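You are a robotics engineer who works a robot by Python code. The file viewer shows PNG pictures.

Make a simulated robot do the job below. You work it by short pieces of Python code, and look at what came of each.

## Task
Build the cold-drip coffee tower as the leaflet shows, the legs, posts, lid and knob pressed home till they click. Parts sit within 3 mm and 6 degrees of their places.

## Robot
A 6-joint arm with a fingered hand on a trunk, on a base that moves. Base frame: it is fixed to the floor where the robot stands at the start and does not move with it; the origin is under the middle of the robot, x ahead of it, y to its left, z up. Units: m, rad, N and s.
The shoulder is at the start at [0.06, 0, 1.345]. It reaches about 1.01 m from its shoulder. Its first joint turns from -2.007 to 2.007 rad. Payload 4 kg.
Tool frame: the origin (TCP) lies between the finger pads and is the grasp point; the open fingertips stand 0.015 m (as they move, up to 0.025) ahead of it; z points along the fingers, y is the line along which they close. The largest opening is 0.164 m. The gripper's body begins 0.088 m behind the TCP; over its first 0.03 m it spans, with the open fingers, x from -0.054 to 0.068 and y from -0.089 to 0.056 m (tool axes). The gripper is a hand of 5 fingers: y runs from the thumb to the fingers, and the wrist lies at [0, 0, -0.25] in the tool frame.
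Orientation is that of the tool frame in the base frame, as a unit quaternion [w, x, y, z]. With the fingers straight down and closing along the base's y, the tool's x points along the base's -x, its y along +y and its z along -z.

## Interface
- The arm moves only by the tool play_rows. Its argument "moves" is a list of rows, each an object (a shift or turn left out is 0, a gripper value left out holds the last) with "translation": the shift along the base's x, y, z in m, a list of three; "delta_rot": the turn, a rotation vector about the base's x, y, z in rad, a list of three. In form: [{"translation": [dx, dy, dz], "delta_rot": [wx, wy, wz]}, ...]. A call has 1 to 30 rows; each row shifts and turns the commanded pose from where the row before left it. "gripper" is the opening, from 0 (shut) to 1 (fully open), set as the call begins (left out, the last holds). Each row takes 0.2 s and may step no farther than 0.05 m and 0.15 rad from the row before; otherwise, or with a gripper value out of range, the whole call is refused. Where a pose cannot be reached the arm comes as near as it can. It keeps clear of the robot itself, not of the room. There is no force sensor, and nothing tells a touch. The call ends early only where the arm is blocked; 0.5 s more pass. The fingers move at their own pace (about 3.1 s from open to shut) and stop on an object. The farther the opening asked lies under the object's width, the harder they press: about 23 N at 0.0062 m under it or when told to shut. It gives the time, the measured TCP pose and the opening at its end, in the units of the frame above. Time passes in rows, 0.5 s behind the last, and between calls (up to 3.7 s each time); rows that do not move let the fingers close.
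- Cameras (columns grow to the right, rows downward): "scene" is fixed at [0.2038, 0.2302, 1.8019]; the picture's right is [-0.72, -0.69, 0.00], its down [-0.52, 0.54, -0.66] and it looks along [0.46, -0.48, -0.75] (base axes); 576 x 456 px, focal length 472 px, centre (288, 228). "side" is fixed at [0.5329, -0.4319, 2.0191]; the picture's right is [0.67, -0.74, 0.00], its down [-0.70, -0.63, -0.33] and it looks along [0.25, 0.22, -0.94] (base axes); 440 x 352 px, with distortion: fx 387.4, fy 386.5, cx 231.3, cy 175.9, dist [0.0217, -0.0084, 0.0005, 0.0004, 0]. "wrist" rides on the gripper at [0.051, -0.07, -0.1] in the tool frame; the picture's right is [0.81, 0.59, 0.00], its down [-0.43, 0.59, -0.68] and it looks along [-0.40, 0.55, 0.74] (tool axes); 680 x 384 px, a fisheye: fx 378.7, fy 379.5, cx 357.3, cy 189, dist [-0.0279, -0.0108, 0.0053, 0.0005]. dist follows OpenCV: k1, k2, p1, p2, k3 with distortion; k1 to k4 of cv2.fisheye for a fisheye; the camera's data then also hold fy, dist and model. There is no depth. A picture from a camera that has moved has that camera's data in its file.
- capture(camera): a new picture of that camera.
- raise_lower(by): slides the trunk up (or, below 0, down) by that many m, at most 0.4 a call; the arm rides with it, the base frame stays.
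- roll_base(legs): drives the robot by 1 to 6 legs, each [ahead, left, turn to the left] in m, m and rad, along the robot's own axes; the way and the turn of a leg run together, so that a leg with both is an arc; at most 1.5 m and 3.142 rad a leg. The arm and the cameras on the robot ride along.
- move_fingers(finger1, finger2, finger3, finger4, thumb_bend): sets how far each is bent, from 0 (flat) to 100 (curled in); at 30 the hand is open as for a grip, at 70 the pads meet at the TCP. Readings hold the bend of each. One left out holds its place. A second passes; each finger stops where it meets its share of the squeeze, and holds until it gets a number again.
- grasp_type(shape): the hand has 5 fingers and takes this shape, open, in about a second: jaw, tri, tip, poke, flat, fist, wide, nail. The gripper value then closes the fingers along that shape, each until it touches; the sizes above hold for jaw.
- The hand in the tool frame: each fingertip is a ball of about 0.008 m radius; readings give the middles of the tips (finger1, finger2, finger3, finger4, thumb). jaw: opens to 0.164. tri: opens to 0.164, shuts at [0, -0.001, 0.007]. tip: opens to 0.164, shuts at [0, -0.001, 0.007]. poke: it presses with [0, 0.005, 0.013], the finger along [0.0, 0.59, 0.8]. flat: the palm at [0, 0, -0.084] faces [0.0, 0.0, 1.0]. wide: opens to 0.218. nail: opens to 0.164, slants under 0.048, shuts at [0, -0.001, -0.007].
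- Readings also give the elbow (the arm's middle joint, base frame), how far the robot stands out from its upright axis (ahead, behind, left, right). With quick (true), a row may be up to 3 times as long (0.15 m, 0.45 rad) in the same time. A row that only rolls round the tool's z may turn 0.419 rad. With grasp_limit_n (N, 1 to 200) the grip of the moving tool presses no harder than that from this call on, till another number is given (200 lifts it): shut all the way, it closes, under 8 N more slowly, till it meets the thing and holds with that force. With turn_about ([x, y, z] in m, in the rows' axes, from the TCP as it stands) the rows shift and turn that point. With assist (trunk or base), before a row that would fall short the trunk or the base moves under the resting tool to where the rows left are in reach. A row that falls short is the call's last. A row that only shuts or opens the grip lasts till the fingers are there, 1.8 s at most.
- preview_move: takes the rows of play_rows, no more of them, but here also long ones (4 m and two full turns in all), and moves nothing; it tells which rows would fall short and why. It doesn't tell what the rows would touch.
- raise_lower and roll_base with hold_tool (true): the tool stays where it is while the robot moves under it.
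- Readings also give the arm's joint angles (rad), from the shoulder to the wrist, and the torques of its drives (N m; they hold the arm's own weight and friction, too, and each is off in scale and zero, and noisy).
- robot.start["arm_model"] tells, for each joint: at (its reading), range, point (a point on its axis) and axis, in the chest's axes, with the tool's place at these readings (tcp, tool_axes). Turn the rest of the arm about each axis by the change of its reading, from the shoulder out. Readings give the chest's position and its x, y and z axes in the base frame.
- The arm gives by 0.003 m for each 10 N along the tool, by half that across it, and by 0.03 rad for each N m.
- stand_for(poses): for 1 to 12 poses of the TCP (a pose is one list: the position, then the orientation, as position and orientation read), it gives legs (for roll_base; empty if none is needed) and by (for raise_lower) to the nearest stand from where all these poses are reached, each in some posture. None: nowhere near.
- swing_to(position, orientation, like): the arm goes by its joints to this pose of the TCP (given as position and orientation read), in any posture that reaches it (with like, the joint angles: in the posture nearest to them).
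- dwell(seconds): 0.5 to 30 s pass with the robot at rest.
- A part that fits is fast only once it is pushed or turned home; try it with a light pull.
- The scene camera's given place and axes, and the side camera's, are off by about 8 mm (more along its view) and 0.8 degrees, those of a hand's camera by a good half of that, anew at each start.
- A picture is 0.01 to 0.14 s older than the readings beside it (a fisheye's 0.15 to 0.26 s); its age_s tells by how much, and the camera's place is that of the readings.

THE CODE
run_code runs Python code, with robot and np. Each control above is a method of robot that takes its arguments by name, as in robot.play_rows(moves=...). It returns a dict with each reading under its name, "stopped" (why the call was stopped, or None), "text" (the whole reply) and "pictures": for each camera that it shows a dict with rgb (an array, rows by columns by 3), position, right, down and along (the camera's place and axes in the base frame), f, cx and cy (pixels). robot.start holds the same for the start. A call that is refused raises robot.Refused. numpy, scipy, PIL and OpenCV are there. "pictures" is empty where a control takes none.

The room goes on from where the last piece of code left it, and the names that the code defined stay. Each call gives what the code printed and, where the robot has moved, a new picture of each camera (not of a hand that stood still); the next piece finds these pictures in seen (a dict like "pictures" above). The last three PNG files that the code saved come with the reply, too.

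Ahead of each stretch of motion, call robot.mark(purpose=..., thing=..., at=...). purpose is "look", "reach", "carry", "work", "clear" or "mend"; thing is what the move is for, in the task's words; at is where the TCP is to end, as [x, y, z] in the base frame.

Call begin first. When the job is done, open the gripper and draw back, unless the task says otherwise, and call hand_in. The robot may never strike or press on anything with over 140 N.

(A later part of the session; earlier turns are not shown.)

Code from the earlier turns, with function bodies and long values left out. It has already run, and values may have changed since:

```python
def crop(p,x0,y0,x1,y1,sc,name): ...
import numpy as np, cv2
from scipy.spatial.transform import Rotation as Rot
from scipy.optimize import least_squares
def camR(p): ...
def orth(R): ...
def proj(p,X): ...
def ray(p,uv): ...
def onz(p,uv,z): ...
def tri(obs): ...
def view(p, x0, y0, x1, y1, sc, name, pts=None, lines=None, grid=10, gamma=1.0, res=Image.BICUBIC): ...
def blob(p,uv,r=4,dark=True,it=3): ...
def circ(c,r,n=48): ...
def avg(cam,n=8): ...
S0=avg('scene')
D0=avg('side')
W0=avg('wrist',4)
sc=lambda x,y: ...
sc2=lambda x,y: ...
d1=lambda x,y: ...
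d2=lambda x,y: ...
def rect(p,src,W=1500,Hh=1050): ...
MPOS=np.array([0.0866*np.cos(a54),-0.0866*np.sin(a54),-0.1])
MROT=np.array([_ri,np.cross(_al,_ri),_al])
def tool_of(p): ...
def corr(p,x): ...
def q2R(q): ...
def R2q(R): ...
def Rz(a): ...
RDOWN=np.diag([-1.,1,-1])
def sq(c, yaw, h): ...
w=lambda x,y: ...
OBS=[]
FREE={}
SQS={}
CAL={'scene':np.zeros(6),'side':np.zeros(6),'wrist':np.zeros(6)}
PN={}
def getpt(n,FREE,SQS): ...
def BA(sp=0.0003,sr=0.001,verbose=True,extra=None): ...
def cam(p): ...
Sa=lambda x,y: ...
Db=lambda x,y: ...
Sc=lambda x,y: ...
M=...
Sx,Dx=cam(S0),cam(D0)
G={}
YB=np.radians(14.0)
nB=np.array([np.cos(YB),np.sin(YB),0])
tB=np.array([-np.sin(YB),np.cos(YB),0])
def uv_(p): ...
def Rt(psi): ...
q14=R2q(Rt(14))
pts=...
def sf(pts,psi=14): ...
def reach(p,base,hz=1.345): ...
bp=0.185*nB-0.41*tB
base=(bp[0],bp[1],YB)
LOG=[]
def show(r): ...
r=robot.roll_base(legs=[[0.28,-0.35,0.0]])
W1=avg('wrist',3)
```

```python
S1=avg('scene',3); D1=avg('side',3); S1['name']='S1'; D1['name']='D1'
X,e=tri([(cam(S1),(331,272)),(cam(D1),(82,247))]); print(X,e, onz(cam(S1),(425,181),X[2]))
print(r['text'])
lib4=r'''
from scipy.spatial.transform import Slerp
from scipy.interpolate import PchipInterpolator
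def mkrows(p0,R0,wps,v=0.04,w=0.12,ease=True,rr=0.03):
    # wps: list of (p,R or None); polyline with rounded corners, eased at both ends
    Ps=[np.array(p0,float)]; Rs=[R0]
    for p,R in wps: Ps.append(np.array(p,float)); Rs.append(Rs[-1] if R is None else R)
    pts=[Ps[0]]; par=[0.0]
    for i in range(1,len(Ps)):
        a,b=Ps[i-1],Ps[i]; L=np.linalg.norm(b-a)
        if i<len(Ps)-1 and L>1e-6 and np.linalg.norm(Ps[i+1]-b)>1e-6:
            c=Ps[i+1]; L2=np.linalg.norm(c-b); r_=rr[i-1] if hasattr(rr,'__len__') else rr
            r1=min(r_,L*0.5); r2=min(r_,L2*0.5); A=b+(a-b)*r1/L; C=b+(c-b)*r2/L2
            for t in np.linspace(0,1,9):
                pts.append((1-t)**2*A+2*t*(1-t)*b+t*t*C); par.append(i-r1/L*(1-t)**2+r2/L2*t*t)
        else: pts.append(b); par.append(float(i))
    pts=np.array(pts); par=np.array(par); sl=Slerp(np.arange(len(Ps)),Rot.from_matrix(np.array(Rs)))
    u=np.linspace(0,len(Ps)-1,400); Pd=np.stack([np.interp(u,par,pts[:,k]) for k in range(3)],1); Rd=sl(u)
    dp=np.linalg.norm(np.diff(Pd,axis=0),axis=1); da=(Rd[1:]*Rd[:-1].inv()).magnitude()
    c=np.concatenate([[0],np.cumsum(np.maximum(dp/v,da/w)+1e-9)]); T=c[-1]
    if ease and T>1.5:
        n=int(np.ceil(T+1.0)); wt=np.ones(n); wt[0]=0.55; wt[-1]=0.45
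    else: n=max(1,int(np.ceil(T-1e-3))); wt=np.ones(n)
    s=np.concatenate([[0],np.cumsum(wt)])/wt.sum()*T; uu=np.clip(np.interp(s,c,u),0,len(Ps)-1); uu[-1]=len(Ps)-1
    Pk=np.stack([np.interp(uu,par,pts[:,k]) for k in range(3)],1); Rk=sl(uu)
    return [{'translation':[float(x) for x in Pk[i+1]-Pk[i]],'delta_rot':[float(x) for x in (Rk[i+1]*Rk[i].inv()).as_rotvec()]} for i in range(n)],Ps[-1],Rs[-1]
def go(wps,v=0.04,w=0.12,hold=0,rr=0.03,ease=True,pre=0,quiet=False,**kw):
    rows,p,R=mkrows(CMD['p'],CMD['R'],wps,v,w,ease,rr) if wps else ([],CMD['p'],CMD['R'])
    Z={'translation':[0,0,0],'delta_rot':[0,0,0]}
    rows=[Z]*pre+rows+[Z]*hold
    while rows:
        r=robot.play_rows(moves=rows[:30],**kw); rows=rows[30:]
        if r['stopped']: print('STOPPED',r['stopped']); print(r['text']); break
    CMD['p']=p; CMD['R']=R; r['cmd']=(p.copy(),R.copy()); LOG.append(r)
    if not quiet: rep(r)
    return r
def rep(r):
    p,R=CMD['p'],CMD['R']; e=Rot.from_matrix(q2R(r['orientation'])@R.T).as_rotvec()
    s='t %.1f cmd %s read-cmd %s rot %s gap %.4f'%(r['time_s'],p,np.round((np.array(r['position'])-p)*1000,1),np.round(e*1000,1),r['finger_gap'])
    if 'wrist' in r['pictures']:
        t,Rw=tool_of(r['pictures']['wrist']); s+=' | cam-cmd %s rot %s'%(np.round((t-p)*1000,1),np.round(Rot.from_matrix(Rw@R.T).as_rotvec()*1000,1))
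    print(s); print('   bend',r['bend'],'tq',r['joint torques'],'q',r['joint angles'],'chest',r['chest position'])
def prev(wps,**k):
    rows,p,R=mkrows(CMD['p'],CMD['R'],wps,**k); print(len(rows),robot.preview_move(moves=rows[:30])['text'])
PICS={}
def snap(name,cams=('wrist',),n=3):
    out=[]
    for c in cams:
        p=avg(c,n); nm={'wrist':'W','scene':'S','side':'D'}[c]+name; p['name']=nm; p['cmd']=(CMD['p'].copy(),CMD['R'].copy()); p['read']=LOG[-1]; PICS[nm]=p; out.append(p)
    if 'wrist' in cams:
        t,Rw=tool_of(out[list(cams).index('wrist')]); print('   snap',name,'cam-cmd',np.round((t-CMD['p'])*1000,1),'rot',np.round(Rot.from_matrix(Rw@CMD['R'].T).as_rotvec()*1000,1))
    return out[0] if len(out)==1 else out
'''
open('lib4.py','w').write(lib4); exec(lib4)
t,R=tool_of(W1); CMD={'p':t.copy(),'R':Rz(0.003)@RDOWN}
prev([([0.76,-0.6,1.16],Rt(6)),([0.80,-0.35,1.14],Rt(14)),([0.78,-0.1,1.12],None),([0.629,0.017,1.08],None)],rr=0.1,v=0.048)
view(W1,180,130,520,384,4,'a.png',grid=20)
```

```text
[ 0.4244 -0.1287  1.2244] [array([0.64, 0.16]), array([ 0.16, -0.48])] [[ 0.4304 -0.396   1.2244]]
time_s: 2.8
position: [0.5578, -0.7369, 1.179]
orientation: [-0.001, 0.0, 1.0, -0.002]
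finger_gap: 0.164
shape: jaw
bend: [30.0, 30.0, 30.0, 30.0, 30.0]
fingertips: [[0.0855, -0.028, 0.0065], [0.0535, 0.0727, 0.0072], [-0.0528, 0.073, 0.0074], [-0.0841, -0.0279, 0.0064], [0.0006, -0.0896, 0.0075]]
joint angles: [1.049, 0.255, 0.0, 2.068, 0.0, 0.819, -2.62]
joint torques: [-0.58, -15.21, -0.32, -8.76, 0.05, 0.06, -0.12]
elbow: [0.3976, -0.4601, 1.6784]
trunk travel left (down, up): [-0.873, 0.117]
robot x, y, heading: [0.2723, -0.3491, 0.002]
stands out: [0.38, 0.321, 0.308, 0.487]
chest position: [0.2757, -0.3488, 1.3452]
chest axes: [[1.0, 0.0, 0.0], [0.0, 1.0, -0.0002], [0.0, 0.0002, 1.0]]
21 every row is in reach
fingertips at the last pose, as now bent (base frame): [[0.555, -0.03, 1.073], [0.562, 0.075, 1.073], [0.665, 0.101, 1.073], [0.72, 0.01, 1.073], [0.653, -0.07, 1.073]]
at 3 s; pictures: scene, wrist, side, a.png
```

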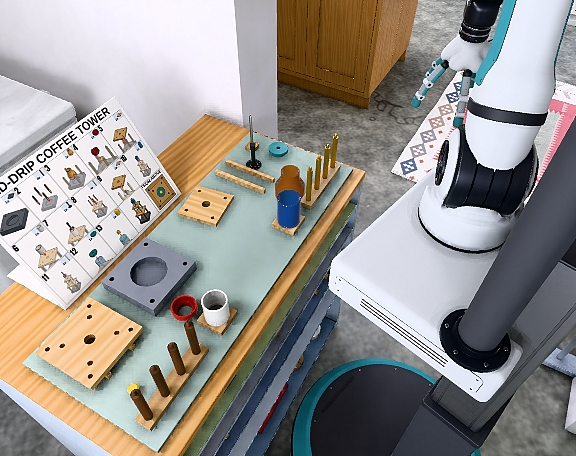

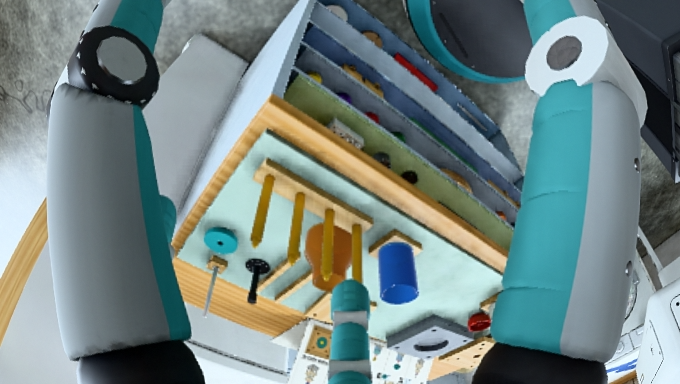

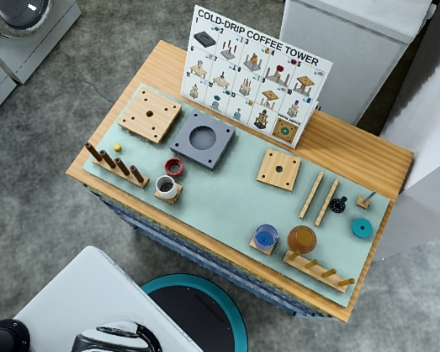

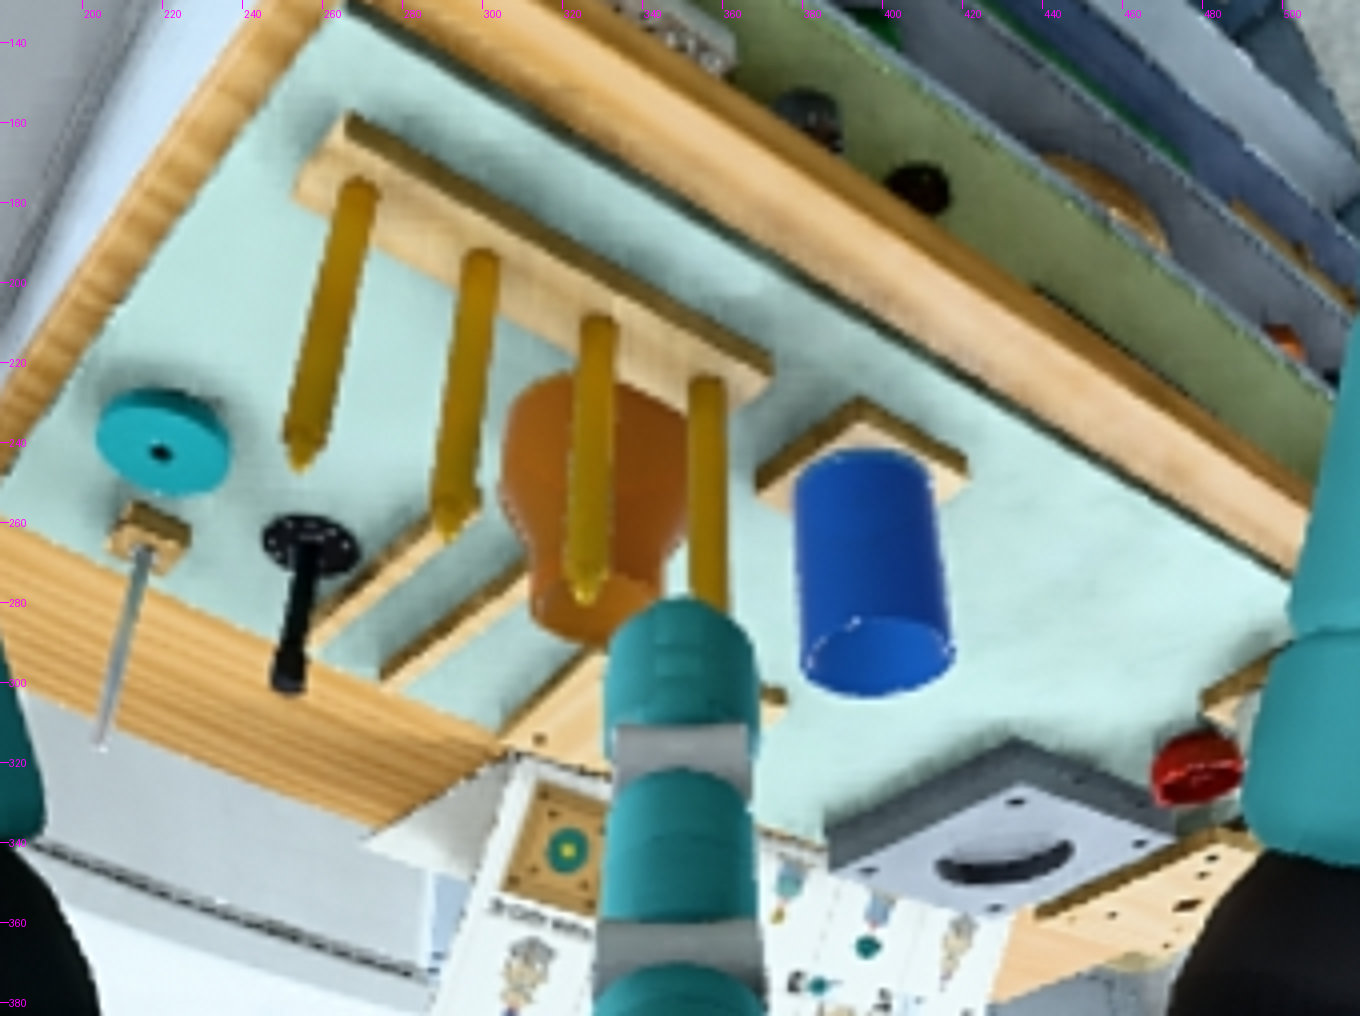

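```python
PICS['W0']=W0; PICS['W1']=W1
robot.mark(purpose='reach',thing='first leg',at=[0.629,0.017,1.07])
r=go([([0.75,-0.6,1.15],Rt(6)),([0.80,-0.36,1.10],Rt(14))],rr=0.1,v=0.048)
W2,S2=snap('2',('wrist','scene'))
r=go([([0.775,-0.11,1.07],None)],v=0.048)
W3,S3,D3=snap('3',('wrist','scene','side'))
view(W2,0,0,680,384,2,'a.png',grid=50)
view(W3,0,0,680,384,2,'b.png',grid=50)
```

```text
t 6.2 cmd [ 0.8  -0.36  1.1 ] read-cmd [ 2.8 -0.4  0.9] rot [-2.  -0.2 -5.8] gap 0.1640
   bend [30.0, 30.0, 30.0, 30.0, 30.0] tq [-0.29, -18.49, -0.41, -7.25, 0.01, 0.03, -0.12] q [0.026, 0.443, 0.0, 2.039, -0.002, 0.656, -1.836] chest [0.2768, -0.3478, 1.3441]
   snap 2 cam-cmd [ 2.1 -2.8  1.5] rot [-1.4 -3.1 -4.9]
t 8.1 cmd [ 0.775 -0.11   1.07 ] read-cmd [ 0.   0.7 -2.9] rot [-3.5 -4.5 -5.8] gap 0.1640
   bend [30.0, 30.0, 30.0, 30.0, 30.0] tq [-0.53, -20.6, -0.1, -7.11, 0.04, 0.01, -0.11] q [-0.501, 0.576, 0.0, 1.922, -0.007, 0.642, -1.304] chest [0.2778, -0.3475, 1.3442]
   snap 3 cam-cmd [-0.7  0.8 -1.1] rot [-1.9 -2.7 -5.2]
at 8 s; pictures: scene, wrist, side, a.png, b.png
```

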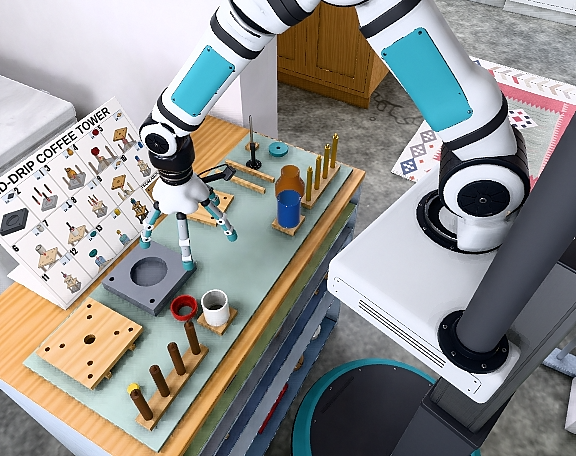

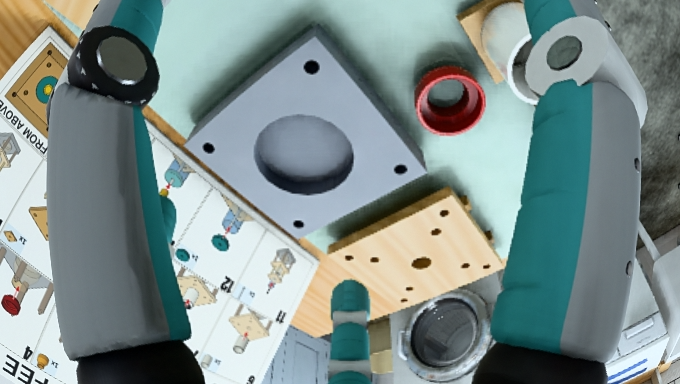

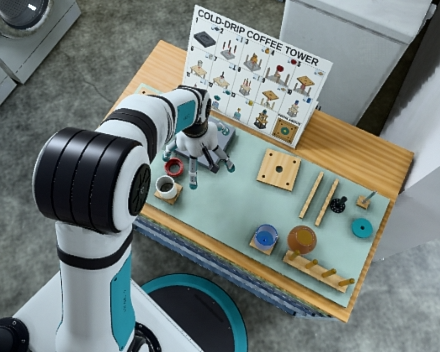

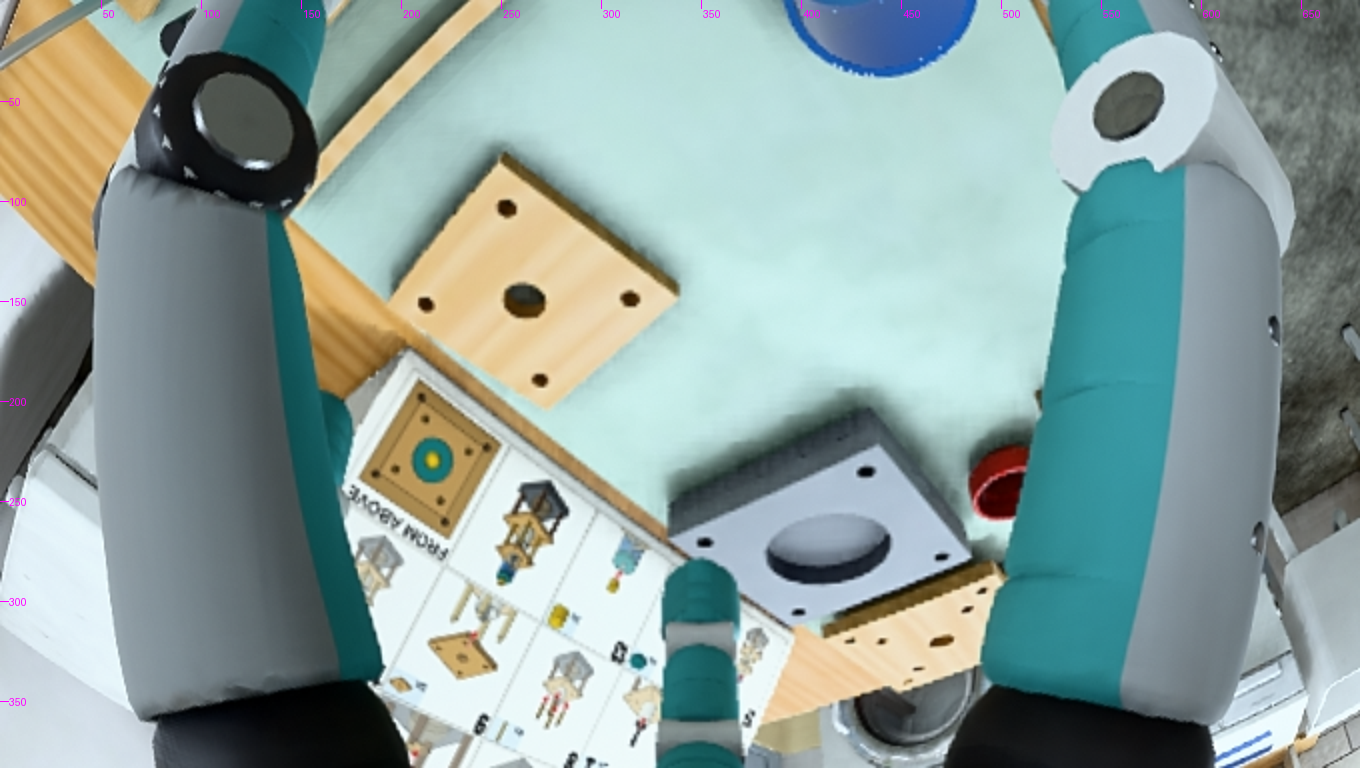

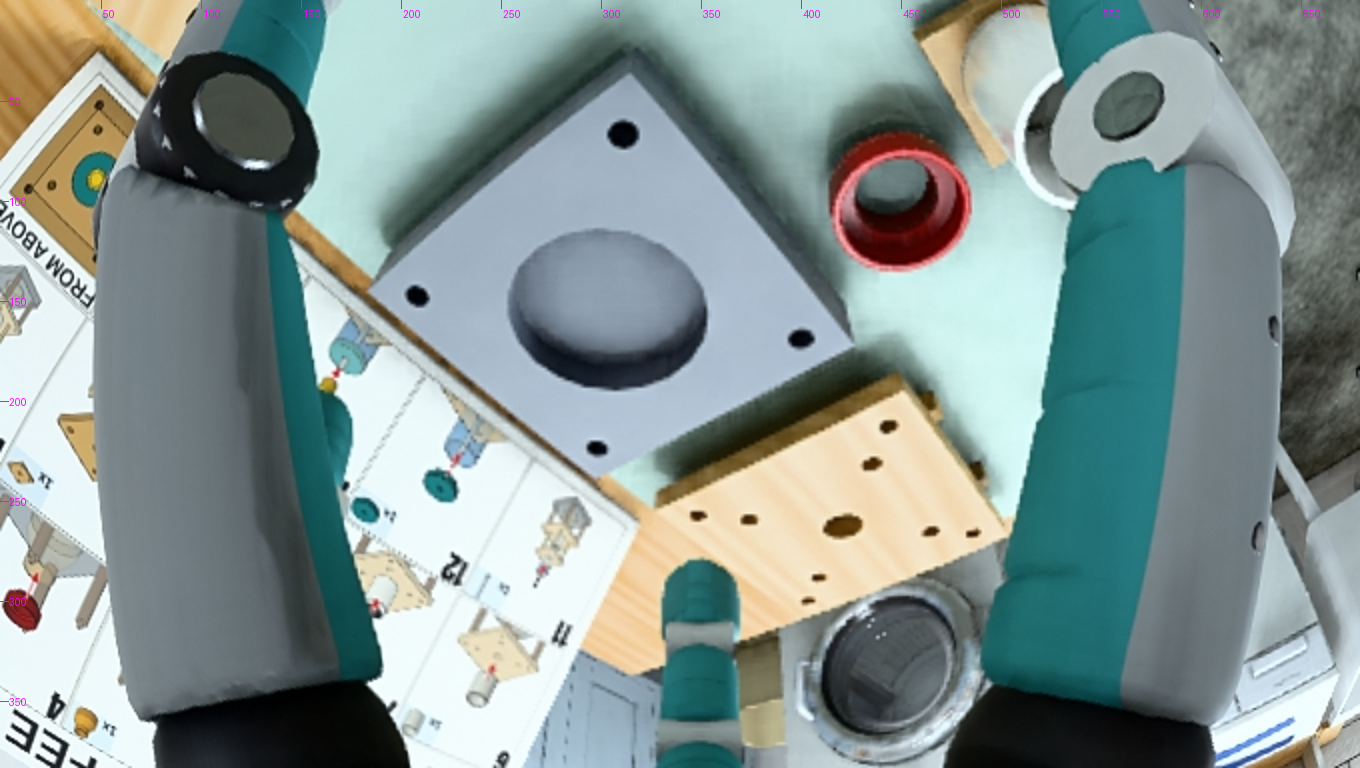

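```python
from scipy.ndimage import map_coordinates
def edgefit(p,c3,r3,uv0,dark=True,span=0.5,n=32,ch=None):
    # fit image shift + scale of a horizontal circle (centre c3, radius r3) to the half-way edge
    q=cam(p); g=p['rgb'].astype(float); g=g.mean(2) if ch is None else g@np.array(ch)
    C=proj(q,circ(c3,r3,n)[:-1]); c=proj(q,c3)[0]; off=C-c; uv=np.array(uv0,float); s=1.0
    for it in range(3):
        E=[];O=[]
        for o in off:
            L=np.linalg.norm(o)*s; d=o/np.linalg.norm(o); w=max(2.2,L*span); ts=np.linspace(max(L-w,0),L+w,41)
            v=map_coordinates(g,[uv[1]+d[1]*ts,uv[0]+d[0]*ts],order=1,mode='nearest')
            if not dark: v=-v
            lo=v[:20].min(); hi=np.median(v[-8:])
            if hi-lo<20: continue
            mid=(lo+hi)/2; idx=np.where((v[:-1]<mid)&(v[1:]>=mid))[0]
            if len(idx)==0: continue
            i=idx[-1]; t=ts[i]+(mid-v[i])/(v[i+1]-v[i])*(ts[1]-ts[0]); E.append(uv+d*t); O.append(o)
        if len(E)<n*0.6: return None
        E=np.array(E); O=np.array(O)
        Nn=O/np.linalg.norm(O,axis=1)[:,None]
        M=np.linalg.inv(off.T@off/len(off)*2); Nn=O@M; Nn/=np.linalg.norm(Nn,axis=1)[:,None]
        f=lambda x:((E-x[:2]-O*x[2])*Nn).sum(1)
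        sol=least_squares(f,[uv[0],uv[1],s],loss='soft_l1',f_scale=0.2); uv=sol.x[:2]; s=sol.x[2]
    return uv,s*r3,np.sqrt((sol.fun**2).mean())
HR={'b':0.0052,'d':0.0045,'e':0.0045,'u':0.0045,'lid':0.0045}
def addobs(p,names,guess=None,sig=0.15,shift=(0,0),pr=True):
    q=cam(p); out=[]
    for n in names:
        X=getpt(n,FREE,SQS); u=proj(q,X)[0]+np.array(shift) if not(guess and n in guess) else np.array(guess[n],float)
        r3=HR[n[0] if n!='lid' else n]; rp=np.linalg.norm(proj(q,circ(X,r3,16))-proj(q,X),axis=1).max()
        u=blob(p,u,rp+2.5,it=4); u=blob(p,u,rp+1.2); e=edgefit(p,X,r3,u)
        if e is None or rp<3.2: uv=u; sg=0.25
        else: uv=e[0]; sg=sig+e[2]*0.3
        if pr: print('  ',n,np.round(uv,2),'blob',np.round(u-uv,2),'pred',np.round(proj(q,X)[0]-uv,1),None if e is None else (round(e[1]*2000,2),round(e[2],2)))
        c='wrist' if p.get('model')=='fisheye' else ('side' if p.get('model')=='radial' else 'scene')
        OBS[:]=[o for o in OBS if not(o[0] is p and isinstance(o[2],str) and o[2]==n)]
        OBS.append((p,c,n,uv,sg)); out.append(uv)
    return out
h=lambda x,y:(x/2-.5,y/2-.5); w1=lambda x,y:(180+x/4-.5,130+y/4-.5)
g={'b_nr':w1(1016,801),'b_fr':w1(869,871),'b_nl':w1(1140,843),'lid':w1(161,453),'u_fr':w1(540,738),'d_nr':w1(1212,858)}
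a=addobs(W1,list(g),g)
g={'u_nr':h(507,208),'u_fr':h(426,304),'u_nl':h(630,299),'u_fl':h(540,380),'b_nr':h(866,471),'b_fr':h(705,542),'b_nl':h(941,557),'b_fl':h(798,612),'d_nr':h(982,590),'e_nr':h(967,609),'d_fr':h(850,641),'e_fr':h(882,641)}
a=addobs(W2,list(g),g)
g={'b_nr':h(623,134),'b_fr':h(417,296),'b_nl':h(801,338),'b_fl':h(597,448),'d_nr':h(888,427),'e_nr':h(872,463),'d_fr':h(698,516),'e_fr':h(749,519),'e_nl':h(931,531),'d_nl':h(973,533),'e_fl':h(818,577),'d_fl':h(808,600)}
a=addobs(W3,list(g),g)
BA(sp=0.001,sr=0.0015,verbose=2)
```

```text
b_nr [432.92 328.87] blob [0. 0.] pred [-0.7  1.7] (np.float64(8.16), np.float64(0.1))
   b_fr [393.23 335.5 ] blob [0. 0.] pred [ 1.7 12.4] None
   b_nl [468.96 344.56] blob [0. 0.] pred [-6.1 -3.3] None
   lid [219.81 242.9 ] blob [0. 0.] pred [-1.3 -0.5] (np.float64(8.81), np.float64(0.11))
   u_fr [314.11 315.05] blob [0. 0.] pred [-0.6 -0.5] (np.float64(7.86), np.float64(0.31))
   d_nr [475.48 337.05] blob [0. 0.] pred [5.3 7.8] None
   u_nr [252.97 103.75] blob [-0.06 -0.1 ] pred [3.7 0.6] (np.float64(9.24), np.float64(0.16))
   u_fr [212.45 151.77] blob [0.09 0.01] pred [3.4 0.4] (np.float64(8.94), np.float64(0.15))
   u_nl [314.67 149.14] blob [-0.02 -0.05] pred [3.4 0.4] (np.float64(9.26), np.float64(0.15))
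   u_fl [269.58 189.63] blob [ 0.06 -0.01] pred [3.4 0.4] (np.float64(9.0), np.float64(0.19))
   b_nr [432.58 235.52] blob [ 0.03 -0.02] pred [2.4 0. ] (np.float64(9.95), np.float64(0.13))
   b_fr [351.92 270.87] blob [0.05 0.01] pred [2.5 0. ] (np.float64(9.92), np.float64(0.12))
   b_nl [470.38 278.11] blob [-0.02 -0.02] pred [ 2.  -0.1] (np.float64(9.14), np.float64(0.15))
   b_fl [398.87 305.72] blob [ 0.03 -0.04] pred [2.1 0.1] (np.float64(9.34), np.float64(0.1))
   d_nr [490.73 294.99] blob [0. 0.] pred [1.2 0. ] (np.float64(7.73), np.float64(0.21))
   e_nr [483.24 304.28] blob [0. 0.] pred [1.4 0. ] (np.float64(8.84), np.float64(0.17))
   d_fr [424.76 320.07] blob [0. 0.] pred [ 1.9 -0.2] (np.float64(7.9), np.float64(0.12))
   e_fr [440.48 320.25] blob [0. 0.] pred [ 2.2 -0.1] (np.float64(7.07), np.float64(0.3))
   b_nr [311.17  66.86] blob [ 0.01 -0.1 ] pred [-0.4 -5.3] (np.float64(10.6), np.float64(0.14))
   b_fr [208.17 147.75] blob [ 0.02 -0.07] pred [-0.8 -4.3] (np.float64(10.3), np.float64(0.15))
   b_nl [400.11 169.01] blob [-0.03 -0.04] pred [ 0.1 -4.3] (np.float64(10.3), np.float64(0.19))
   b_fl [298.11 223.76] blob [-0.02 -0.02] pred [-0.4 -3.3] (np.float64(10.05), np.float64(0.12))
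   d_nr [443.76 212.77] blob [ 0.   -0.01] pred [ 0.2 -3.8] (np.float64(8.65), np.float64(0.18))
   e_nr [435.61 231.58] blob [-0.1  -0.01] pred [-0.1 -3.4] (np.float64(9.87), np.float64(0.22))
   d_fr [348.65 257.45] blob [-0.16 -0.06] pred [-0.1 -3.4] (np.float64(8.55), np.float64(0.24))
   e_fr [374.14 259.44] blob [-0.03 -0.02] pred [ 0.  -3.2] (np.float64(9.1), np.float64(0.17))
   e_nl [465.14 265.34] blob [-0.03 -0.06] pred [-0.1 -3.1] (np.float64(9.37), np.float64(0.15))
   d_nl [486.1  266.31] blob [-0.06  0.02] pred [ 0.3 -3.1] (np.float64(8.18), np.float64(0.19))
   e_fl [408.92 288.37] blob [-0.    0.01] pred [ 0.3 -2.9] (np.float64(8.28), np.float64(0.12))
   d_fl [403.61 299.97] blob [-0.04 -0.03] pred [-0.1 -2.8] (np.float64(7.7), np.float64(0.16))
cost 303.4821102685137
scene [ 0.0078  0.0027 -0.0006  0.0071 -0.0205 -0.004 ] [0.0034 0.0021 0.0027 0.0023 0.0032 0.0022]
side [ 0.0053  0.0048  0.0066  0.0014  0.0025 -0.0021] [0.0043 0.0046 0.0023 0.004  0.0036 0.0025]
wrist [ 0.0032 -0.0001  0.0036  0.0053 -0.0055 -0.007 ] [0.0008 0.0009 0.002  0.0015 0.0018 0.0021]
b [ 0.8521 -0.0288  0.922   0.2403  0.0578] [0.0014 0.0021 0.0016 0.0026 0.0002]
d [0.8022 0.1556 0.9179 0.2449 0.0579 0.0381] [0.0016 0.0024 0.0017 0.0027 0.0002 0.0001]
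u [ 0.9363 -0.2679  0.9031  0.399   0.0378] [0.0016 0.002  0.0017 0.0031 0.0001]
lid [ 0.9532 -0.5613  0.9087] [0.0019 0.002  0.0018]
scene S0 rms 0.44 [('world', [-1.56, -0.13]), ('world', [-0.38, -0.77]), ('world', [1.14, 0.25]), ('world', [1.59, 0.9])] 
side D0 rms 0.07 [] 
wrist W0 rms 0.19 [] [ 0.2   0.32  0.21 -0.08 -0.17  0.76]
wrist W1 rms 4.60 [('b_fr', [2.07, 10.94]), ('b_nl', [-5.9, -4.84]), ('u_fr', [-0.05, -1.37]), ('d_nr', [5.55, 6.21])] [-0.8  -0.04 -0.97  2.71 -0.49 -2.37]
wrist W2 rms 0.12 [] [ 1.82  1.07  2.27  0.34 -0.55  0.24]
wrist W3 rms 0.09 [] [-0.92 -1.39 -0.78 -2.51  1.1   0.47]
at 8 s; pictures: none, as the robot has not moved
```

```python
OBS[:]=[o for o in OBS if not(o[0] is W1 and o[2] in ('b_fr','b_nl','d_nr','u_fr'))]
OBS.append((W1,'wrist','b_fr',np.array(w1(869,871)),0.4)); OBS.append((W1,'wrist','b_nl',np.array(w1(1140,843)),0.4))
BA(sp=0.001,sr=0.0015,verbose=1)
def regeo():
    Sx,Dx=cam(S0),cam(D0)
    for k,(a,b) in M.items(): G[k]=tri([(Sx,a),(Dx,b)])[0]
regeo()
for k in G:
    if k.startswith('leg'): print(k,G[k])
L1=(G['leg1top']+G['leg1bot'])/2
robot.mark(purpose='reach',thing='first leg',at=[float(L1[0]),float(L1[1]),0.992])
r=go([([L1[0],L1[1],1.055],None)],v=0.025,gripper=0.3)
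W4,S4,D4=snap('4',('wrist','scene','side')); print(r['fingertips'])
view(W4,0,0,680,384,2,'a.png',grid=50,pts=proj(cam(W4),[G[k] for k in G if k.startswith('leg')]))
```

```text
cost 35.47467941891823
scene [ 0.0086  0.0024 -0.0009  0.0076 -0.0196 -0.0038] [0.0035 0.0021 0.0027 0.0023 0.0032 0.0022]
side [ 0.0052  0.0044  0.0048  0.0016  0.0023 -0.0013] [0.0043 0.0046 0.0023 0.004  0.0036 0.0025]
wrist [ 0.0032 -0.0001  0.0035  0.0049 -0.0052 -0.0071] [0.0008 0.0009 0.0019 0.0014 0.0018 0.0021]
b [ 0.8523 -0.0284  0.9216  0.241   0.0579] [0.0014 0.0021 0.0016 0.0026 0.0002]
d [0.8022 0.1561 0.9177 0.2452 0.0579 0.0381] [0.0015 0.0024 0.0017 0.0027 0.0002 0.0001]
u [ 0.9372 -0.2678  0.9017  0.3988  0.038 ] [0.0016 0.0019 0.0017 0.0031 0.0001]
scene S0 rms 0.44 [('world', [-1.59, -0.14]), ('world', [-0.46, -0.79]), ('world', [1.09, 0.2]), ('world', [1.6, 0.85])] 
side D0 rms 0.07 [] 
wrist W0 rms 0.17 [] [ 0.46  0.19  0.02  0.17 -0.68  0.64]
wrist W1 rms 0.43 [('b_nr', [0.4, 0.63]), ('b_fr', [-0.7, -0.34])] [-0.78  0.31 -0.49  1.34  1.31 -2.72]
wrist W2 rms 0.12 [] [ 1.38  0.71  1.55  0.68 -1.16  0.16]
wrist W3 rms 0.08 [] [-1.02 -1.32 -0.71 -2.12  0.4   0.83]
leg1top [0.6313 0.0193 1.0085]
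leg2top [0.6187 0.0685 1.0075]
leg3top [0.6067 0.1173 1.0072]
leg4top [0.595  0.1658 1.0063]
leg1bot [0.6304 0.0207 0.9046]
leg2bot [0.6181 0.0691 0.905 ]
leg3bot [0.606  0.1174 0.9057]
leg4bot [0.5934 0.1662 0.9053]
t 10.3 cmd [0.6308 0.02   1.055 ] read-cmd [ 0.3  1.3 -1. ] rot [-1.3 -6.2 -5.8] gap 0.0558
   bend [58.0, 58.0, 58.0, 58.0, 55.0] tq [-0.47, -18.64, -0.27, -7.2, 0.04, 0.09, -0.09] q [-0.897, 0.555, 0.0, 2.014, -0.007, 0.571, -0.906] chest [0.2748, -0.3464, 1.3449]
   snap 4 cam-cmd [-0.8  0.3  0.3] rot [ 0.3 -3.5 -4.4]
[[0.0322, -0.01, 0.0061], [0.0208, 0.0276, 0.0057], [-0.0203, 0.0269, 0.0056], [-0.0326, -0.0103, 0.0065], [-0.0006, -0.0368, 0.0061]]
at 10 s; pictures: scene, wrist, side, a.png
```

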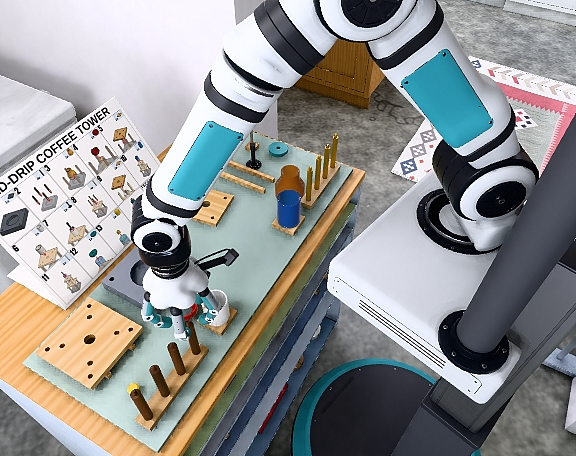

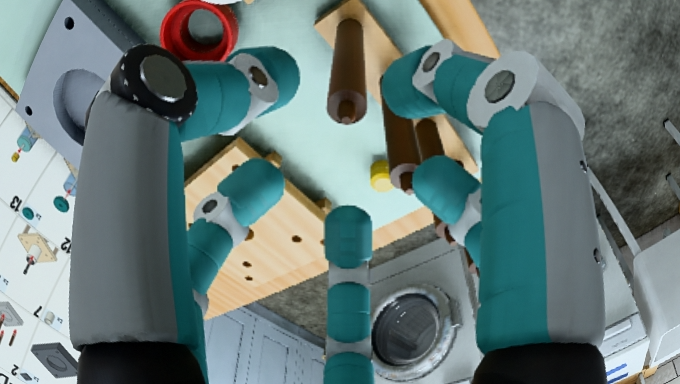

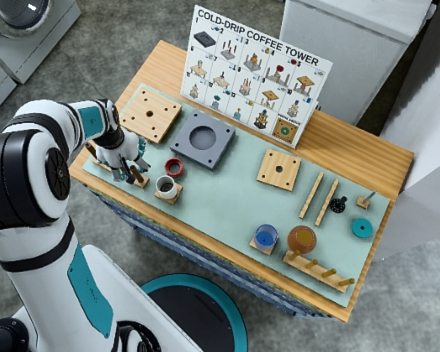

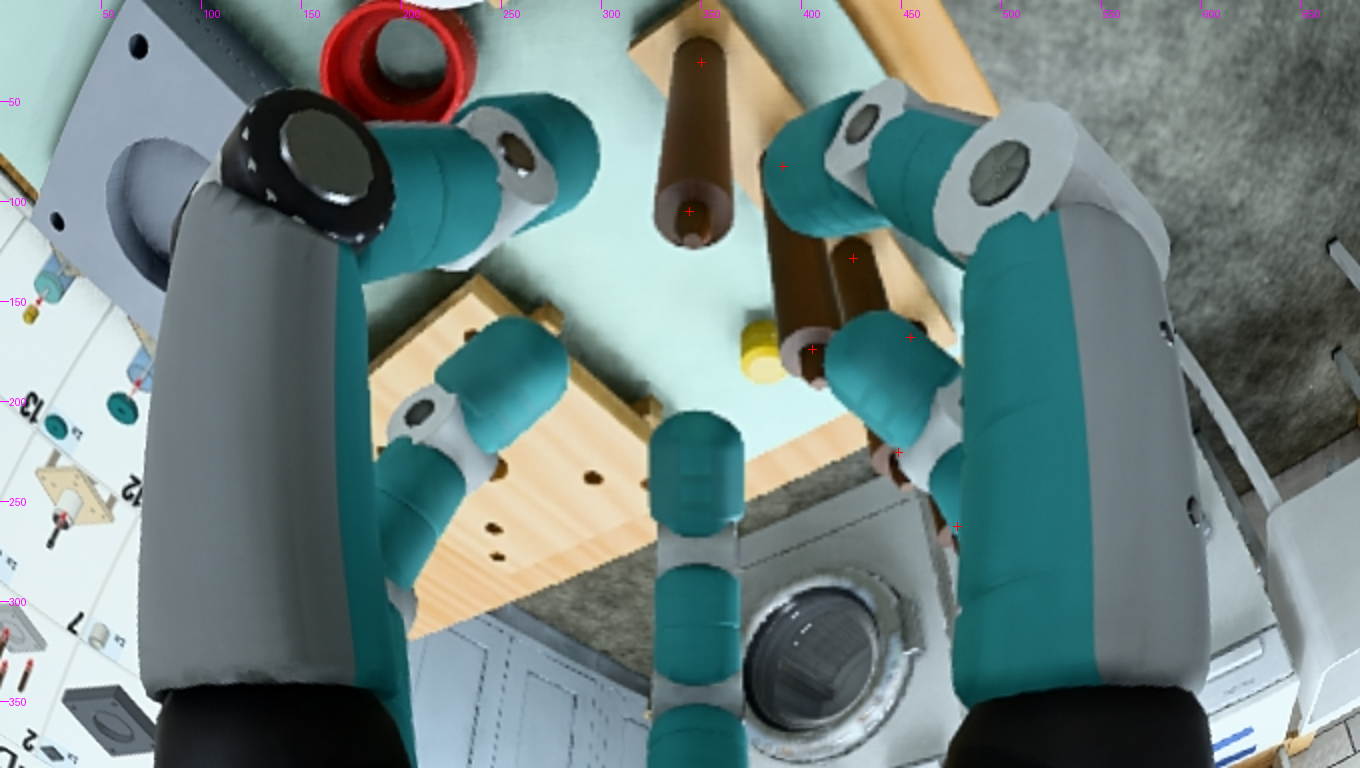

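```python
a=addobs(W4,['b_nr','b_fr','e_nl'],{'b_nr':h(139,46),'b_fr':h(57,221),'e_nl':h(593,478)})
a=addobs(W4,['e_fl','d_fl'],{'e_fl':h(494,528),'d_fl':h(498,557)})
BA(sp=0.001,sr=0.0015,verbose=1); regeo()
print(robot.preview_move(moves=[{'translation':[0,0,0]}])['text'])
print(open('now.json').read()[:1500])
def sph(p,c,r):
    o=np.array(p['position']); d=c-o; L=np.linalg.norm(d); d=d/L; a=np.cross(d,[0.3,0.2,1]); a/=np.linalg.norm(a); b=np.cross(d,a)
    t=np.linspace(0,2*np.pi,49); rr=r*np.sqrt(1-(r/L)**2); return proj(p,c-d*r*r/L+rr*(np.outer(np.cos(t),a)+np.outer(np.sin(t),b)))
def penta(rad,z): 
    a=np.radians([-18,54,126,198,-90]); return np.stack([rad*np.cos(a),rad*np.sin(a),z+0*a],1)
t,R=tool_of(W4); q=cam(W4)
T=t+penta(0.0326,0.006)@R.T
view(W4,220,20,490,280,4.5,'a.png',grid=20,lines=[sph(q,c,0.008) for c in T],pts=proj(q,T),gamma=0.7)
view(W4,305,0,395,135,9,'b.png',grid=10,gamma=0.6)
```

```text
b_nr [68.78 22.9 ] blob [0.33 0.24] pred [ 1.  -0.5] (np.float64(10.54), np.float64(0.11))
   b_fr [ 28.27 110.41] blob [0.16 0.09] pred [ 0.6 -0.7] (np.float64(10.21), np.float64(0.12))
   e_nl [296.12 238.73] blob [-0.04 -0.08] pred [ 1.  -0.6] (np.float64(9.46), np.float64(0.19))
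   e_fl [246.4  263.96] blob [-0.02 -0.05] pred [ 0.9 -0.4] (np.float64(9.18), np.float64(0.19))
   d_fl [248.5  278.12] blob [ 0.04 -0.  ] pred [ 0.7 -0.7] (np.float64(8.05), np.float64(0.13))
cost 36.92265998805891
scene [ 0.0085  0.0023 -0.0005  0.0075 -0.0199 -0.0044] [0.0033 0.002  0.0024 0.0022 0.003  0.0019]
side [ 0.0051  0.0045  0.0047  0.0016  0.0019 -0.0019] [0.0043 0.0046 0.0021 0.004  0.0035 0.0021]
wrist [ 0.0034 -0.0001  0.0032  0.0047 -0.0048 -0.0077] [0.0008 0.0009 0.0018 0.0013 0.0016 0.0018]
b [ 0.8524 -0.0289  0.9219  0.2406  0.0579] [0.0013 0.0019 0.0015 0.0022 0.0001]
d [0.8024 0.1555 0.9181 0.2445 0.0579 0.0381] [0.0014 0.0022 0.0016 0.0023 0.0002 0.0001]
u [ 0.9371 -0.2683  0.902   0.3981  0.038 ] [0.0015 0.0017 0.0016 0.0028 0.0001]
scene S0 rms 0.43 [('world', [-1.54, -0.16]), ('world', [-0.4, -0.76]), ('world', [1.09, 0.25]), ('world', [1.56, 0.86])] 
side D0 rms 0.07 [] 
wrist W0 rms 0.16 [] [ 0.41  0.35  0.05  0.44 -0.61  0.65]
wrist W1 rms 0.43 [('b_nr', [0.4, 0.64]), ('b_fr', [-0.69, -0.32])] [-0.76  0.36 -0.53  1.5   1.25 -2.73]
wrist W2 rms 0.12 [] [ 1.25  0.68  1.4   0.86 -1.16  0.19]
wrist W3 rms 0.09 [] [-1.28 -1.33 -0.86 -1.92  0.52  0.9 ]
wrist W4 rms 0.09 [] [ 0.36 -0.17  0.21 -0.69 -0.14 -0.11]
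every row is in reach
fingertips at the last pose, as now bent (base frame): [[0.61, 0.007, 1.051], [0.613, 0.036, 1.051], [0.642, 0.045, 1.051], [0.659, 0.019, 1.051], [0.641, -0.013, 1.05]]
{"scene": "pics/075_scene", "wrist": "pics/075_wrist", "side": "pics/075_side"}
at 10 s; pictures: scene, wrist, side, a.png, b.png
```

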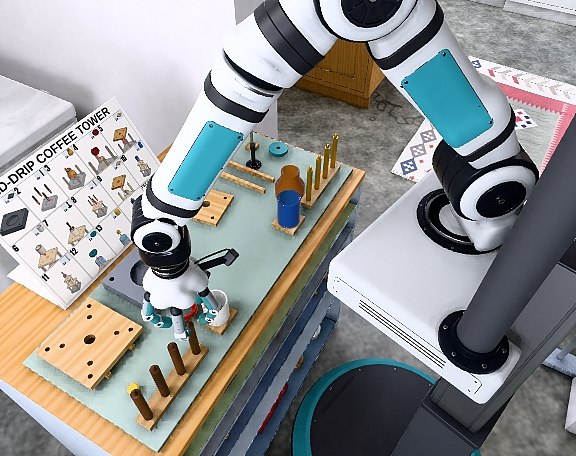

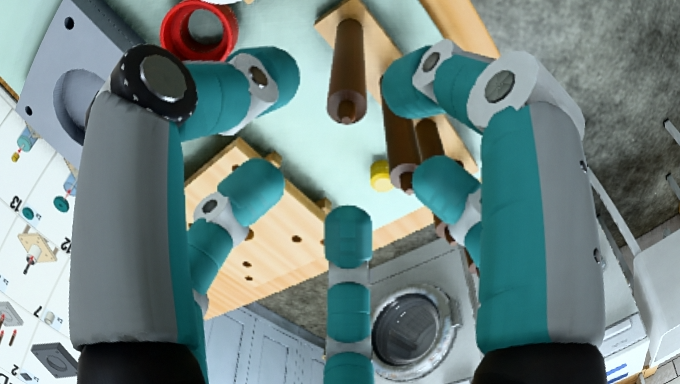

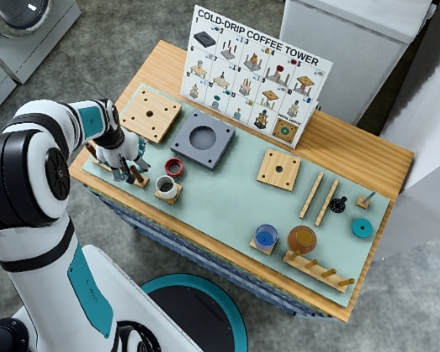

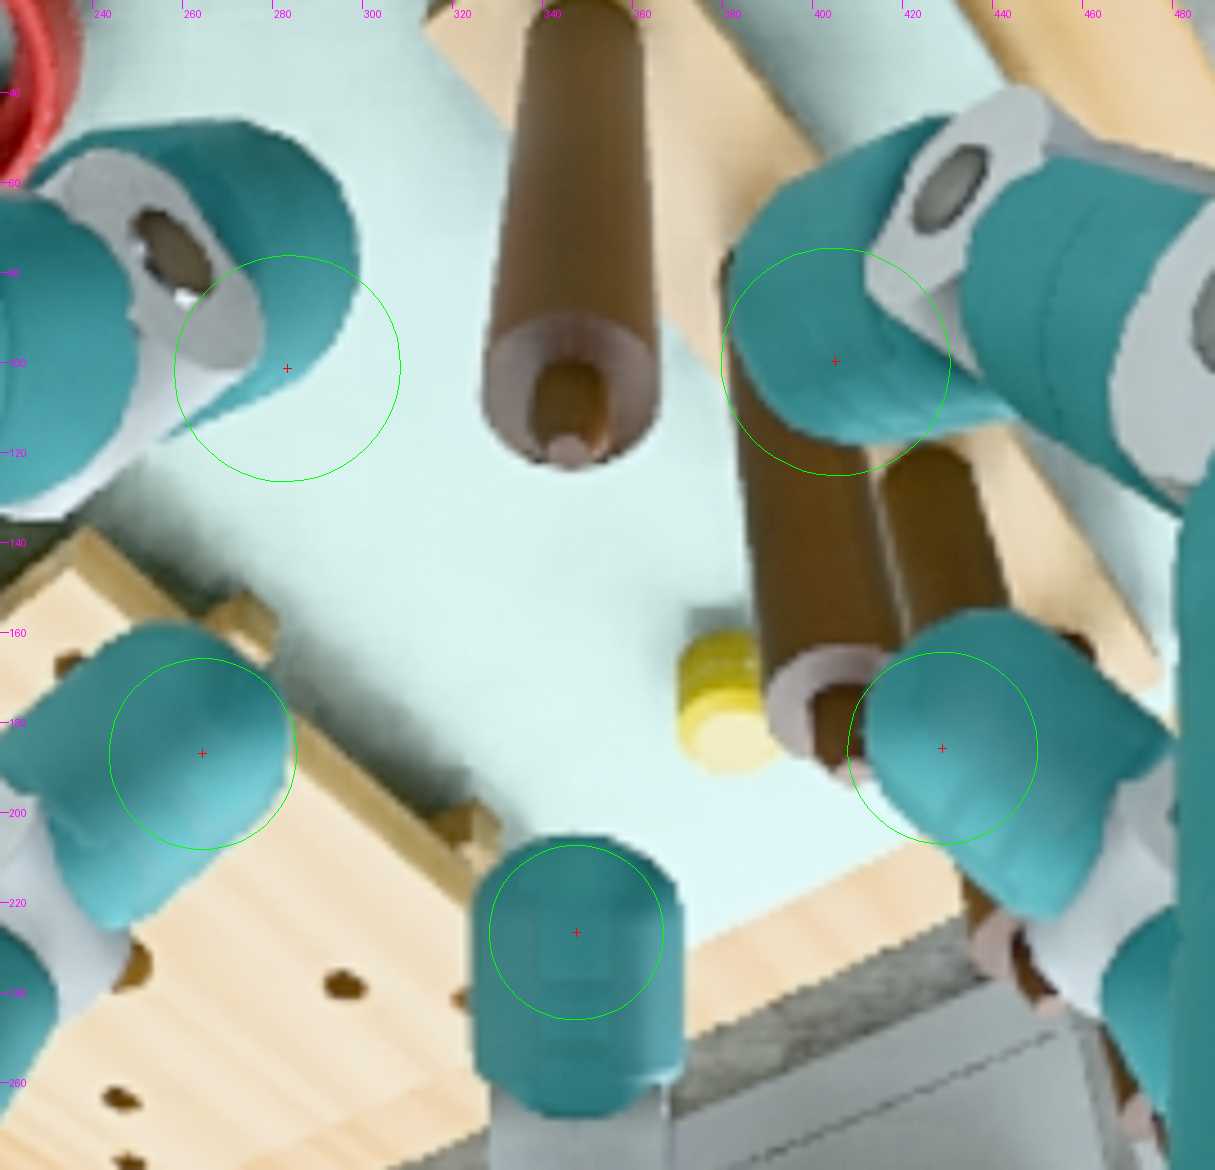

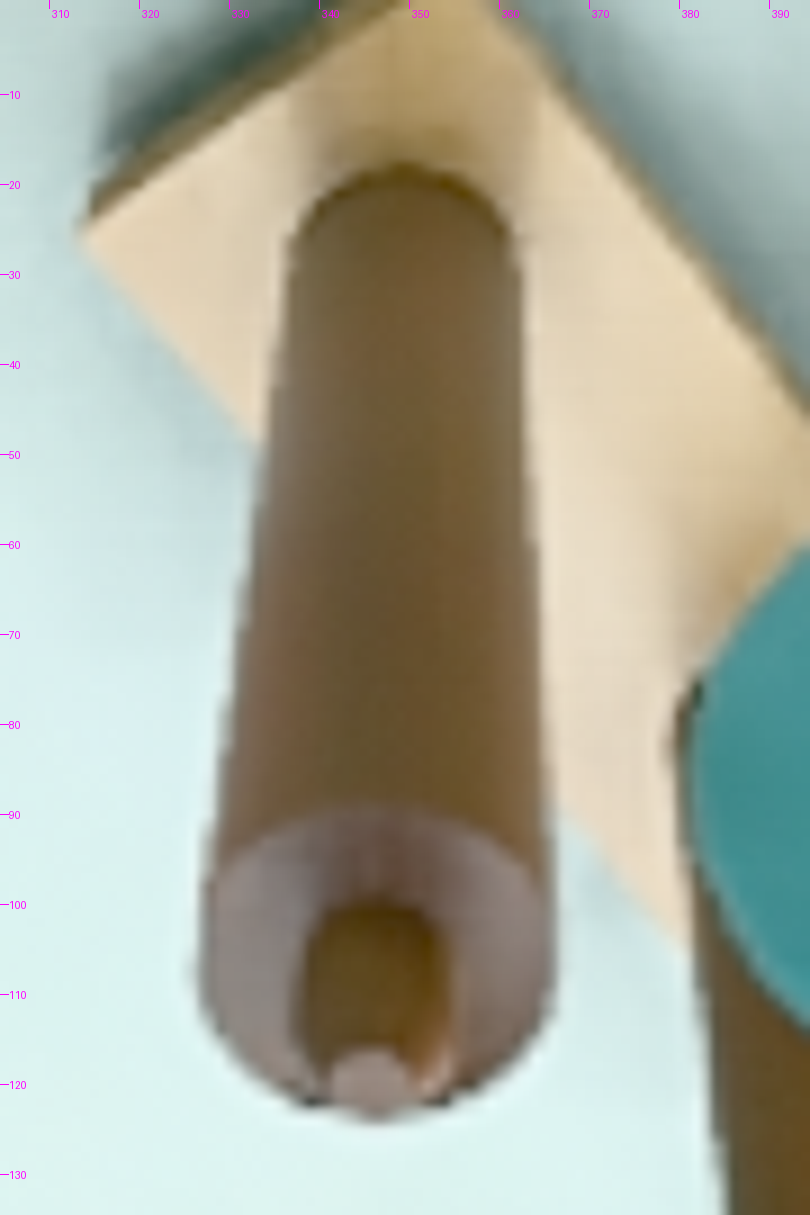

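```python
for i in range(1,5):
    for e in ('top','bot'):
        k='leg%d%s'%(i,e); FREE[k]=G[k].copy(); OBS.append((S0,'scene',k,np.array(M[k][0]),0.35)); OBS.append((D0,'side',k,np.array(M[k][1]),0.35))
OBS.append((W4,'wrist','leg1top',np.array([346.3,106.1]),0.3)); OBS.append((W4,'wrist','leg1bot',np.array([349.4,30.6]),0.4))
OBS.append((W4,'wrist','leg2top',np.array([406.8,176.2]),0.7))
def ex(F,S):
    r=[]
    for i in range(1,5):
        a,b=F['leg%dtop'%i],F['leg%dbot'%i]; r+=list((a-b)[:2]/0.0005)+[(a[2]-F['leg1top'][2])/0.0002,(b[2]-F['leg1bot'][2])/0.0002]
    d=F['leg4top']-F['leg1top']
    for i in (2,3): r+=list((F['leg%dtop'%i]-F['leg1top']-d*(i-1)/3)[:2]/0.0004)
    return r
BA(sp=0.001,sr=0.0015,verbose=2,extra=ex)
def camn(p): return corr(cam(p),PN[id(p)]) if id(p) in PN else cam(p)
def tool_est(p):
    # true tool pose from the refined camera pose
    q=camn(p); Rc=orth(camR(q)); Rn=Rot.from_rotvec(CAL['wrist'][3:]).as_matrix().T@Rc
    pos=np.array(q['position'])-Rn.T@CAL['wrist'][:3]; R=Rn.T@MROT
    return pos-R@MPOS,R
for p in (W2,W3,W4):
    t,R=tool_est(p); print(p['name'],(t-p['cmd'][0])*1000,Rot.from_matrix(R@p['cmd'][1].T).as_rotvec()*1000)
t,R=tool_est(W4); print('leg in tool',R.T@(FREE['leg1top']-t),R.T@(FREE['leg1bot']-t))
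q=camn(W4); c=FREE['leg1top']
view(W4,305,0,395,135,9,'b.png',grid=10,gamma=0.6,lines=[proj(q,circ(c,0.009)),proj(q,circ(FREE['leg1bot'],0.009)),proj(q,circ(c,0.00375)),proj(q,circ(c+[0,0,0.011],0.002))])
```

```text
cost 42.283639445153185
scene [ 0.0089  0.003   0.0001  0.0067 -0.0198 -0.0045] [0.0026 0.0018 0.0023 0.002  0.0023 0.0018]
side [ 0.0011  0.0053  0.0037  0.0012 -0.0013 -0.0015] [0.0036 0.0033 0.002  0.0029 0.0029 0.002 ]
wrist [ 0.0032 -0.0002  0.0028  0.0047 -0.0053 -0.0075] [0.0008 0.0009 0.0017 0.0012 0.0015 0.0018]
b [ 0.8521 -0.0292  0.9222  0.2409  0.0579] [0.0013 0.0018 0.0015 0.0022 0.0001]
d [0.802  0.155  0.9185 0.2446 0.0579 0.0381] [0.0013 0.0021 0.0015 0.0023 0.0002 0.0001]
u [ 0.9369 -0.2685  0.9025  0.3984  0.038 ] [0.0014 0.0017 0.0015 0.0028 0.0001]
lid [ 0.9542 -0.5628  0.9079] [0.0017 0.0017 0.0017]
leg1top [0.63   0.0192 1.009 ] [0.001  0.0016 0.0014]
leg1bot [0.63   0.0194 0.9058] [0.0011 0.0017 0.0017]
leg2top [0.618 0.068 1.009] [0.0011 0.0017 0.0014]
leg2bot [0.618  0.0681 0.9058] [0.0011 0.0017 0.0017]
leg3top [0.606  0.1164 1.009 ] [0.0011 0.0018 0.0014]
leg3bot [0.6061 0.1165 0.9058] [0.0012 0.0018 0.0017]
leg4top [0.5939 0.165  1.009 ] [0.0012 0.0019 0.0014]
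leg4bot [0.5938 0.1652 0.9058] [0.0012 0.0019 0.0017]
scene S0 rms 0.37 [('world', [-1.5, -0.19]), ('world', [-0.39, -0.78]), ('world', [1.05, 0.23]), ('world', [1.52, 0.84])] 
side D0 rms 0.12 [] 
wrist W0 rms 0.18 [] [ 0.35  0.39  0.04  0.44 -0.38  0.59]
wrist W1 rms 0.43 [('b_nr', [0.42, 0.66]), ('b_fr', [-0.64, -0.31])] [-0.88  0.32 -0.65  1.52  1.39 -2.75]
wrist W2 rms 0.13 [] [ 1.38  0.8   1.44  0.79 -1.11  0.26]
wrist W3 rms 0.09 [] [-1.09 -1.29 -0.78 -2.02  0.58  0.93]
wrist W4 rms 0.12 [] [ 0.15 -0.27  0.21 -0.56 -0.53 -0.15]
W2 [ 1.3586 -0.7052  1.0491] [-0.4413 -2.8368 -3.942 ]
W3 [-0.2283 -1.1587 -1.5354] [-4.1203 -2.9318 -4.8984]
W4 [-1.0234  0.2437 -0.0463] [-0.0466 -2.8021 -4.1574]
leg in tool [ 0.0001 -0.001   0.046 ] [ 0.0004 -0.0007  0.1492]
at 10 s; pictures: b.png
```

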